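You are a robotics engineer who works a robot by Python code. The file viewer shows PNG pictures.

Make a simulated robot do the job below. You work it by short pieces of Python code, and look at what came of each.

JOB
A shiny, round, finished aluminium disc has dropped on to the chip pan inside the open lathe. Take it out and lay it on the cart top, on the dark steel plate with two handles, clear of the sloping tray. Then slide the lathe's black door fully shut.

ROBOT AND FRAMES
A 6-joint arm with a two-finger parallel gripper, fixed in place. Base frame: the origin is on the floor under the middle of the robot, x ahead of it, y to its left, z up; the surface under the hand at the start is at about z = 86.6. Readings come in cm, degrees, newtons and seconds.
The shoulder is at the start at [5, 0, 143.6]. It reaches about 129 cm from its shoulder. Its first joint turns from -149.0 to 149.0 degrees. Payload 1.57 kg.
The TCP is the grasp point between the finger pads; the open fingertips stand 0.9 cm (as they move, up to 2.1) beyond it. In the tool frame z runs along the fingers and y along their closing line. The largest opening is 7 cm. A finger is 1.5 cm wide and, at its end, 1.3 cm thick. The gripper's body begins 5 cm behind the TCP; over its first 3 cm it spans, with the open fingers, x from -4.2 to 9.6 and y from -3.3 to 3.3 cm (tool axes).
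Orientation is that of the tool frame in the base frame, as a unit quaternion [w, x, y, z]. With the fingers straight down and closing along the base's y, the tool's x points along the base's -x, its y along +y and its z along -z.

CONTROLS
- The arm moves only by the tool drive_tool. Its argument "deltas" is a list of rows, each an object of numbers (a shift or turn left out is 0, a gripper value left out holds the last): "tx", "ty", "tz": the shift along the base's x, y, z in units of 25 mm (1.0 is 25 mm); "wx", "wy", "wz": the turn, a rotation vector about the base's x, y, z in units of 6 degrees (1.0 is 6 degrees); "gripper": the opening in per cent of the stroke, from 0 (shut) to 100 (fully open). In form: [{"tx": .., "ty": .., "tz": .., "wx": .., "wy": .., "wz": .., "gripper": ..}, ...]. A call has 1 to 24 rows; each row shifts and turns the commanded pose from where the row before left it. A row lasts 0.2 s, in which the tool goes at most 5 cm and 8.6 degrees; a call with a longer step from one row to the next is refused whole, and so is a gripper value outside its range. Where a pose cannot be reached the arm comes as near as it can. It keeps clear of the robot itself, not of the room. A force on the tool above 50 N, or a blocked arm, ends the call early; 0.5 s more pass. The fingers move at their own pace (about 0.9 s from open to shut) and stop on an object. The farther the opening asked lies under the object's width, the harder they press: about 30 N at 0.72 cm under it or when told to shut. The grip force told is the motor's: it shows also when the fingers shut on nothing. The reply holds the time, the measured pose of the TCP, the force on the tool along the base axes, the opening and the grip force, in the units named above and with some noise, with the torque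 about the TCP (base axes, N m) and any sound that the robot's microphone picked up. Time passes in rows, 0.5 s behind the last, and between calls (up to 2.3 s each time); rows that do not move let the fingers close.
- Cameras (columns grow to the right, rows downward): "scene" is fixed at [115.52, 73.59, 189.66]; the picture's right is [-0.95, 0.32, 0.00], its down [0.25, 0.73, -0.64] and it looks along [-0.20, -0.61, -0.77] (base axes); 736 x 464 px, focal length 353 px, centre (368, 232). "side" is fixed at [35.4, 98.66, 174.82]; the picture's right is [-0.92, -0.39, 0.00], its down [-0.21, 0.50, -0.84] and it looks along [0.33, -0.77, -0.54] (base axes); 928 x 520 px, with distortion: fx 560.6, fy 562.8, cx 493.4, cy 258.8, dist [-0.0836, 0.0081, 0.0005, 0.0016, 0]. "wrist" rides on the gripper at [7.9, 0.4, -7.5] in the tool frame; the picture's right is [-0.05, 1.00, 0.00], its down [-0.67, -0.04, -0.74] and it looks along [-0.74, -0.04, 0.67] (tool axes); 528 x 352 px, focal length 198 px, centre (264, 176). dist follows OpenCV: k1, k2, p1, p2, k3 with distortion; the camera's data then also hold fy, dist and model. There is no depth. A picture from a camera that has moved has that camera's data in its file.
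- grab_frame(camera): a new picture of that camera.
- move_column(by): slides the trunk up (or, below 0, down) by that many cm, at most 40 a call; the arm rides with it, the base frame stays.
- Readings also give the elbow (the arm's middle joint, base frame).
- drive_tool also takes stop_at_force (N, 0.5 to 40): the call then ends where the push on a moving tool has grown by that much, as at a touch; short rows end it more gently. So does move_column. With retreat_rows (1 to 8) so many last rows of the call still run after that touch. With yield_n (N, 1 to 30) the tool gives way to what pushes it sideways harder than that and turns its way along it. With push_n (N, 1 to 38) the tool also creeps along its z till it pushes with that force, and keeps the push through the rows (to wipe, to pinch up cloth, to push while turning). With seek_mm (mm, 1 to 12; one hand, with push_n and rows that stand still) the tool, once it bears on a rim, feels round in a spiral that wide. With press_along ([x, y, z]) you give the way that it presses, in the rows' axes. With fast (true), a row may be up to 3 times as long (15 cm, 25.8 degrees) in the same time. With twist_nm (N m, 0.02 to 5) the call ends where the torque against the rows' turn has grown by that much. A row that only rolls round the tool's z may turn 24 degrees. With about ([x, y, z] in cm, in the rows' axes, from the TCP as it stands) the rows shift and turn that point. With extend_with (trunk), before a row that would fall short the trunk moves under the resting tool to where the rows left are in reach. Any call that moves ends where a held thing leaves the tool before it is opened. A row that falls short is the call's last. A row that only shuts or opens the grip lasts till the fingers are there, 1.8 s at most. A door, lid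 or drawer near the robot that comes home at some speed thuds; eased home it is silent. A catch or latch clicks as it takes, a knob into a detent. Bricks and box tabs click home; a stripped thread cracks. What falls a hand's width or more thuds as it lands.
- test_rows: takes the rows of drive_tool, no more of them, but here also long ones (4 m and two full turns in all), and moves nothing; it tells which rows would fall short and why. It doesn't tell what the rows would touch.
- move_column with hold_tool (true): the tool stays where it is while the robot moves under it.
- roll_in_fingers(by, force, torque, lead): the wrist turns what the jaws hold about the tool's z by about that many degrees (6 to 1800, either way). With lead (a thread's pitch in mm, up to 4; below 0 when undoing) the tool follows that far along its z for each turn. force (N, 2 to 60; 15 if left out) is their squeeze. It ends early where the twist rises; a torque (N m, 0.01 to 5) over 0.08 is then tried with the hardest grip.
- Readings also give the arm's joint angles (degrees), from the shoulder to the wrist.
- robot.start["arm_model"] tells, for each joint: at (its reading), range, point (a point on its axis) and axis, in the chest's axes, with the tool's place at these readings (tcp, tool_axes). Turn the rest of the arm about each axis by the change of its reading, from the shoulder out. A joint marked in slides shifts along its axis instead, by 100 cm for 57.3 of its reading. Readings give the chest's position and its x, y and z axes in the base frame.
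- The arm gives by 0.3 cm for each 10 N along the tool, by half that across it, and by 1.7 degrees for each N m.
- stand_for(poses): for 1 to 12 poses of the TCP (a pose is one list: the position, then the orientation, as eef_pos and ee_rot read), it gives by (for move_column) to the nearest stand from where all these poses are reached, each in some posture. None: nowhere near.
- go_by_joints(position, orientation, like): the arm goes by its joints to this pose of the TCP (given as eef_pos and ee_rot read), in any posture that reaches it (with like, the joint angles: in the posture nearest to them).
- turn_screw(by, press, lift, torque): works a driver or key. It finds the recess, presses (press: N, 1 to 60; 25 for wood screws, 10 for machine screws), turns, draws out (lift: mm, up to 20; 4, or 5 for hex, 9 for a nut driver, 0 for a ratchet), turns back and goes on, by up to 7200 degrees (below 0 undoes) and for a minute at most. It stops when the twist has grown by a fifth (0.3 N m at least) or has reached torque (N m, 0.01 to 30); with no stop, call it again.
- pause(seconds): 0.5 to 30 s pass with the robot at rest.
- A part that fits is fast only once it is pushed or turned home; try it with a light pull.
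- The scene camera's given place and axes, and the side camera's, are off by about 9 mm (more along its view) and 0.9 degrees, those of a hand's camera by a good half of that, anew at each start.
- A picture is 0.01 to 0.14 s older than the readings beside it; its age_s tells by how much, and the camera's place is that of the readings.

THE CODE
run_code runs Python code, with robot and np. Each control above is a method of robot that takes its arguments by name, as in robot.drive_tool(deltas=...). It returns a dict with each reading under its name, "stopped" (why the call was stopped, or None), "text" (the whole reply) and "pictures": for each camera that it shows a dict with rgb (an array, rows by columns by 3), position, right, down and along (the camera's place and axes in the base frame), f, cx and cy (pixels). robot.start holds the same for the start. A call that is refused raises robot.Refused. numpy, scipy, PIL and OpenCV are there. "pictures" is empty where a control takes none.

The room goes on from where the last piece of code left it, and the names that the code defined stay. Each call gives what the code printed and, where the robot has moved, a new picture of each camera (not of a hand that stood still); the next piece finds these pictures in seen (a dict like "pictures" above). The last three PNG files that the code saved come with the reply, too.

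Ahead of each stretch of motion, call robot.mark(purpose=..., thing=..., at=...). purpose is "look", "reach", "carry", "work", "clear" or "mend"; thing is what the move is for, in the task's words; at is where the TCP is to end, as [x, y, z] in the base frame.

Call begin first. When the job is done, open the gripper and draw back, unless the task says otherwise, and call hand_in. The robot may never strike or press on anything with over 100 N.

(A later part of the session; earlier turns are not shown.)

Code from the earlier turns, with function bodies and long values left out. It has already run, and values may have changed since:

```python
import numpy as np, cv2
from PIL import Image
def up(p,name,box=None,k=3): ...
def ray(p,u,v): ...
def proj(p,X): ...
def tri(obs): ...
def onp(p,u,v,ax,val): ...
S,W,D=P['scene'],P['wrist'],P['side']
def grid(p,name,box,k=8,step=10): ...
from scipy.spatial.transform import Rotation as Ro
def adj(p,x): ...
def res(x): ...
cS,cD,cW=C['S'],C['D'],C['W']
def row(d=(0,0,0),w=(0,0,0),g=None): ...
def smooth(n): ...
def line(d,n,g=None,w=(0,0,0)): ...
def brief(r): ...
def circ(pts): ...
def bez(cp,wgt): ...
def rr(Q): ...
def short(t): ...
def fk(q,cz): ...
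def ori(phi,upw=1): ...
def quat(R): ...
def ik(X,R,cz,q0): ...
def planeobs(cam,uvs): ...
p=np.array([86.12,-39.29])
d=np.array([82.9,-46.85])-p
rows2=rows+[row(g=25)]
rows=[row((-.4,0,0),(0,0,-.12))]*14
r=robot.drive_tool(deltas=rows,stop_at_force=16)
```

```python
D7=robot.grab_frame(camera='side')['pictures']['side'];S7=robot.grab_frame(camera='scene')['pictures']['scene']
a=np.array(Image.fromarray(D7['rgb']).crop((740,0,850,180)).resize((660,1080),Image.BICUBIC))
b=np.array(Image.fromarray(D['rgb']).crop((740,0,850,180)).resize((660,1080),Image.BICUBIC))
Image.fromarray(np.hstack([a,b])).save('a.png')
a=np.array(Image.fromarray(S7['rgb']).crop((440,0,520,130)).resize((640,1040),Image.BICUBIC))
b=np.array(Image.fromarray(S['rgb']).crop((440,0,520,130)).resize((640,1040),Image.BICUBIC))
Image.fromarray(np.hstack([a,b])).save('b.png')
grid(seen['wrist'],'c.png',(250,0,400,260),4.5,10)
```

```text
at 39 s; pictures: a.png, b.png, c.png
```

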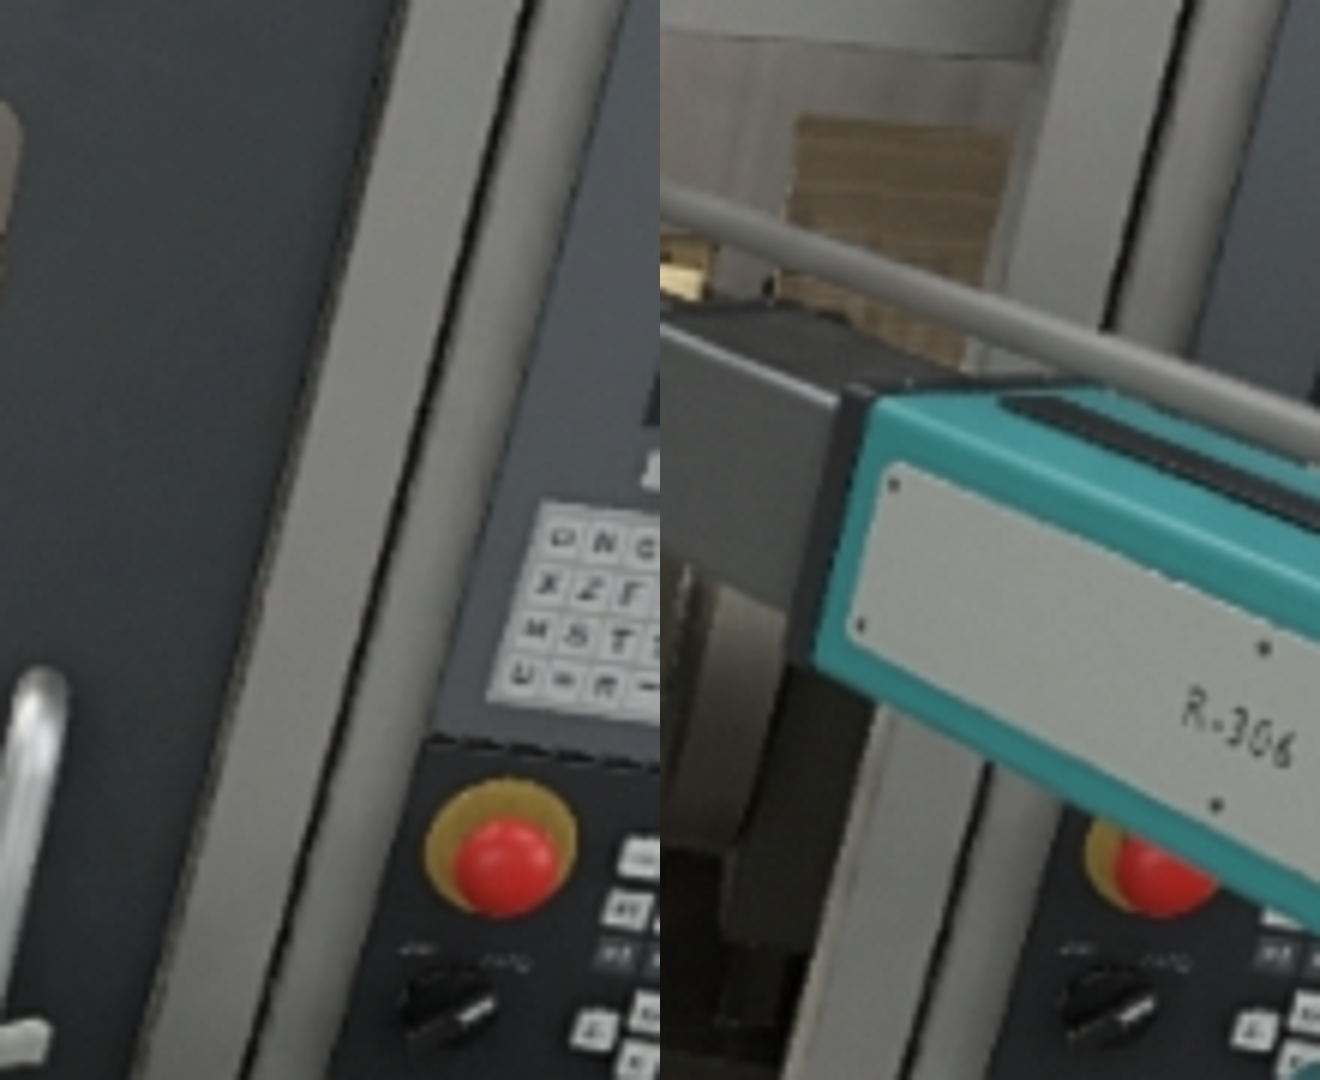

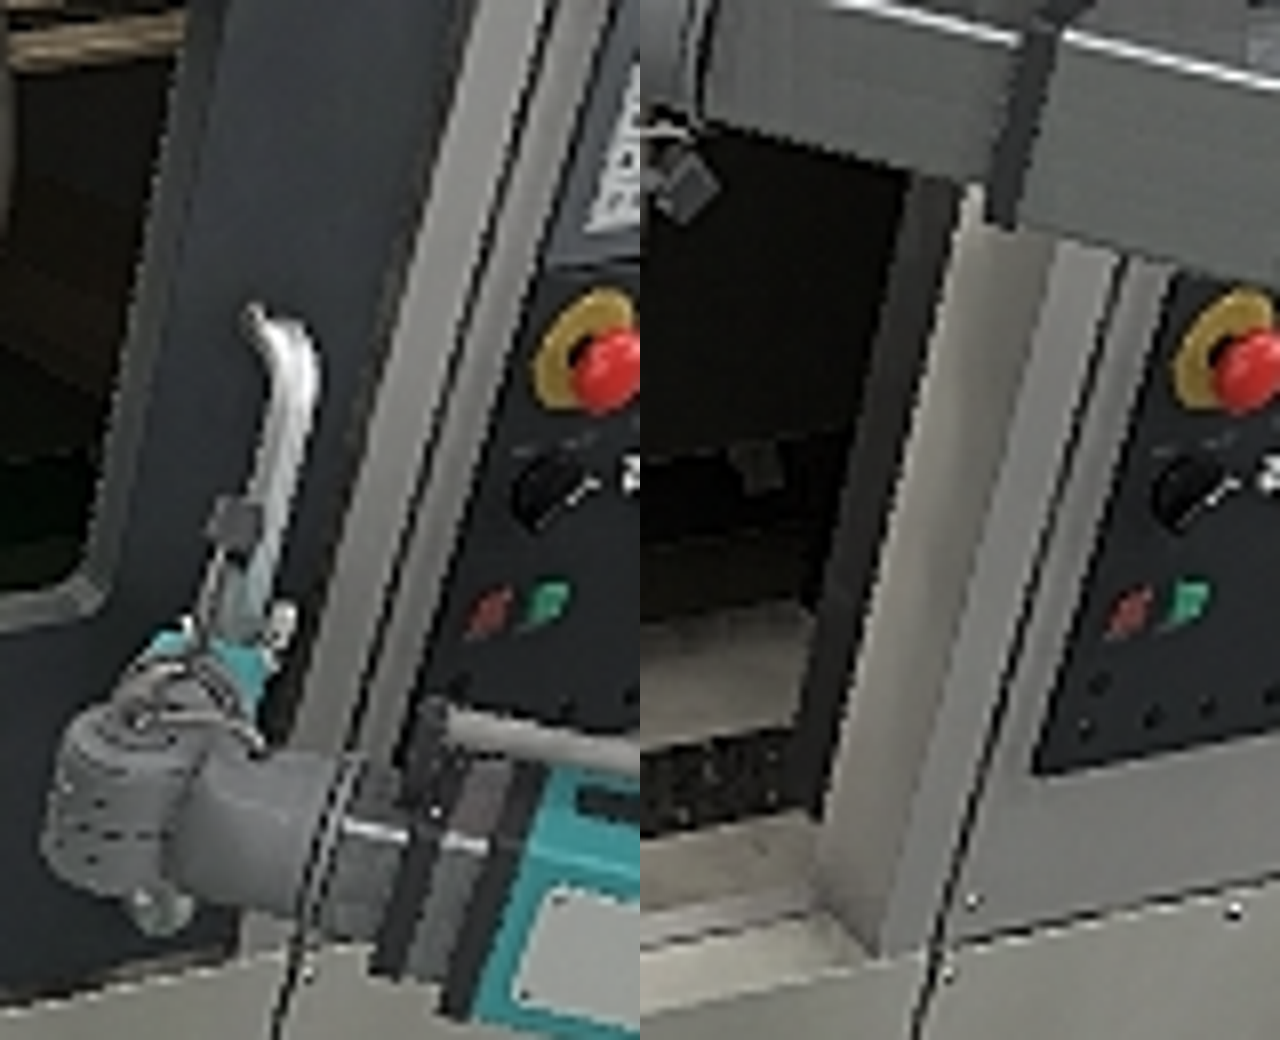

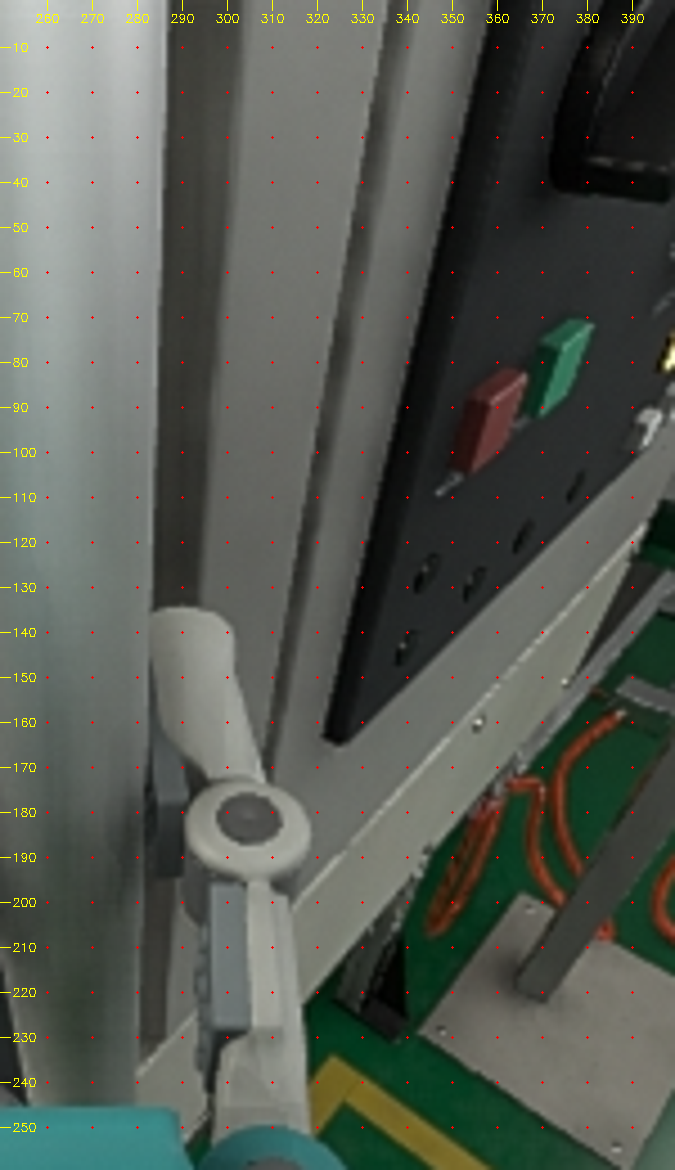

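```python
w,x,y,z=r['ee_rot'];zt=Ro.from_quat([x,y,z,w]).as_matrix()[:,2];zt[2]=0;zt/=np.linalg.norm(zt)
d=-13*zt;end=np.array(r['eef_pos'])+d
robot.mark(purpose='clear',thing="handle of the lathe's black door",at=[float(v) for v in end.round(1)])
rows=[row(g=52)]+[row(d*f,g=gq) for f,gq in zip(smooth(8),(52,52,52,70,100,100,100,100))]
print(robot.test_rows(deltas=rows)['text'])
r=robot.drive_tool(deltas=rows);print(r['text'])
```

```text
every row is in reach
time_s: 42.0
eef_pos: [38.54, -37.76, 115.85]
ee_rot: [-0.659, -0.257, 0.66, -0.254]
wrist_force: [0.4, -0.2, 0.1]
wrist_torque: [0.0, 0.01, -0.01]
finger_gap: 7.0
gripper_force: 0.1
joint angles: [28.0, 0.0, 1.6, 1.6, -89.9, -109.6, -90.1]
elbow: [43.48, -20.68, 116.16]
joints allow a turn about the tool's z of: [260.0, -80.0]
trunk travel left (down, up): [-65.5, 31.5]
chest position: [0.04, -0.01, 115.93]
chest axes: [[1.0, 0.0, 0.0], [0.0, 1.0, 0.0], [0.0, 0.0, 1.0]]
at 42 s; pictures: scene, wrist, side
```

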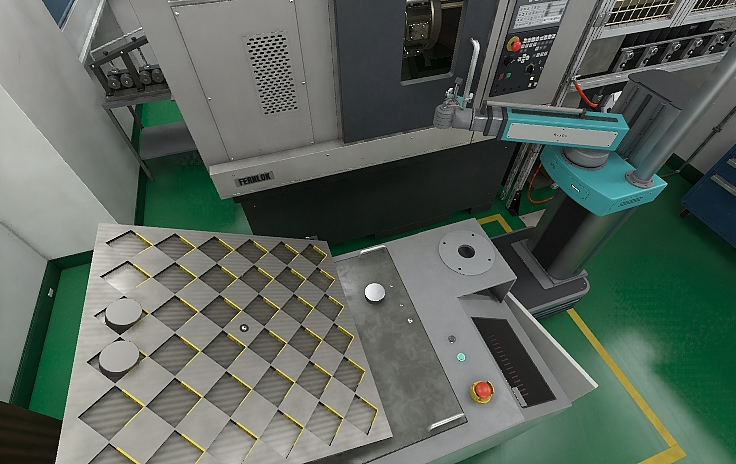

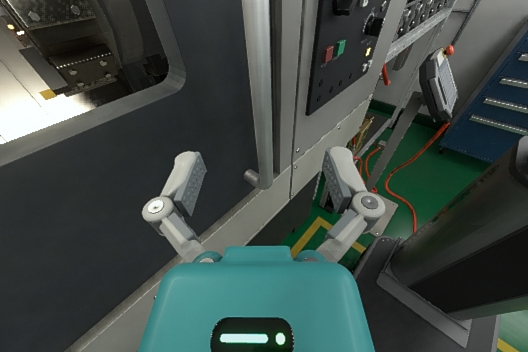

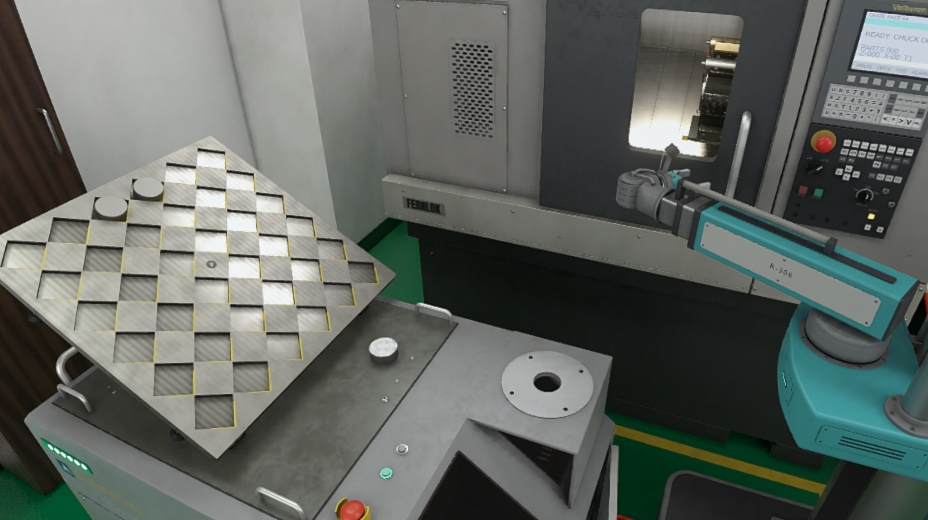

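```python
D8=robot.grab_frame(camera='side')['pictures']['side']
f=lambda p:np.ascontiguousarray(p['rgb'][0:105,610:760].astype(np.float32).mean(2))
print('door shift px',cv2.phaseCorrelate(f(D7),f(D8)))
print('disc',tri([(cS,374.7,291),(cD,383.7,347)]))
grid(seen['wrist'],'a.png',(225,60,335,220),7,10)
grid(D8,'b.png',(330,290,480,410),7,20)
```

```text
door shift px ((-0.008993275651661747, -0.04795915688936958), 0.9765047056880998)
disc (array([95.2 , 21.47, 90.32]), [0.08, 0.08])
at 42 s; pictures: a.png, b.png
```

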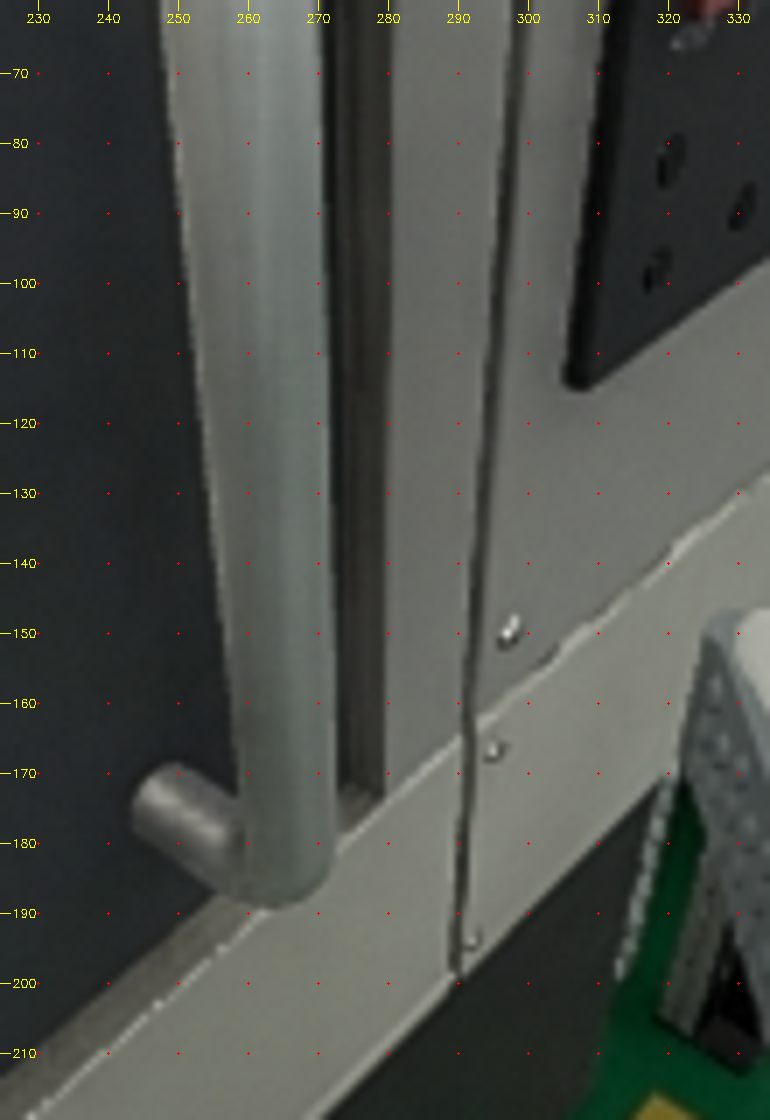

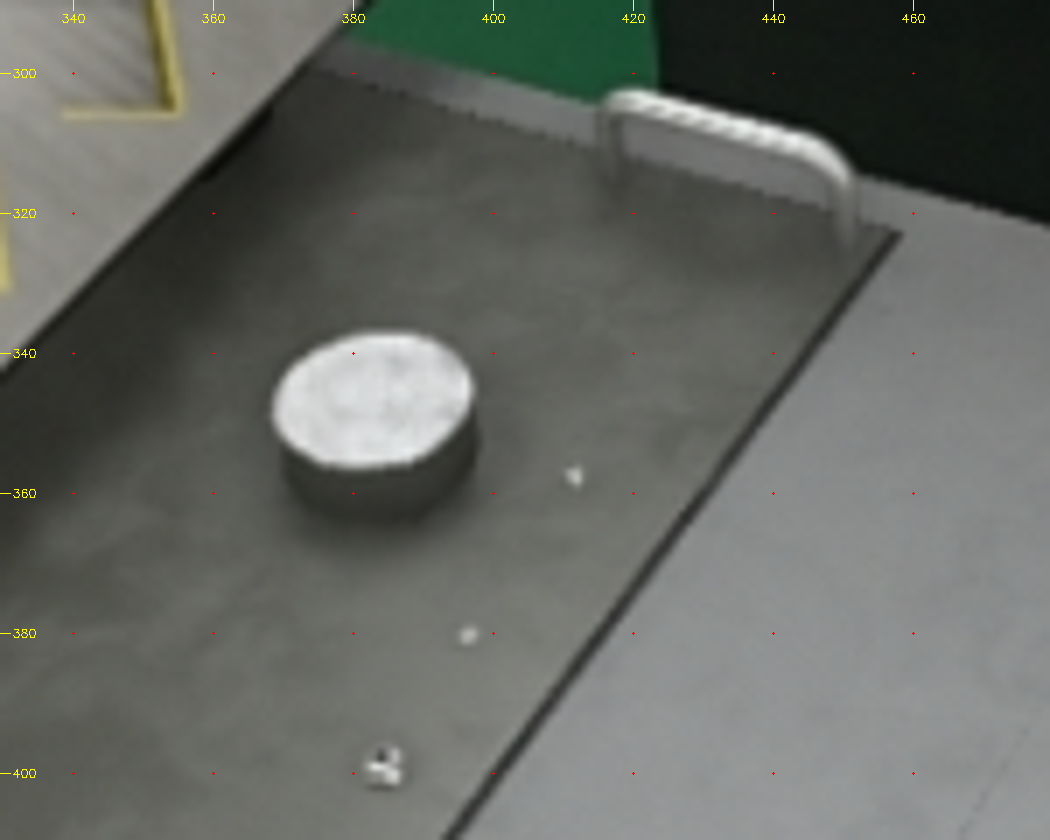

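Request:
hand_in()

```text
Handed in.
```

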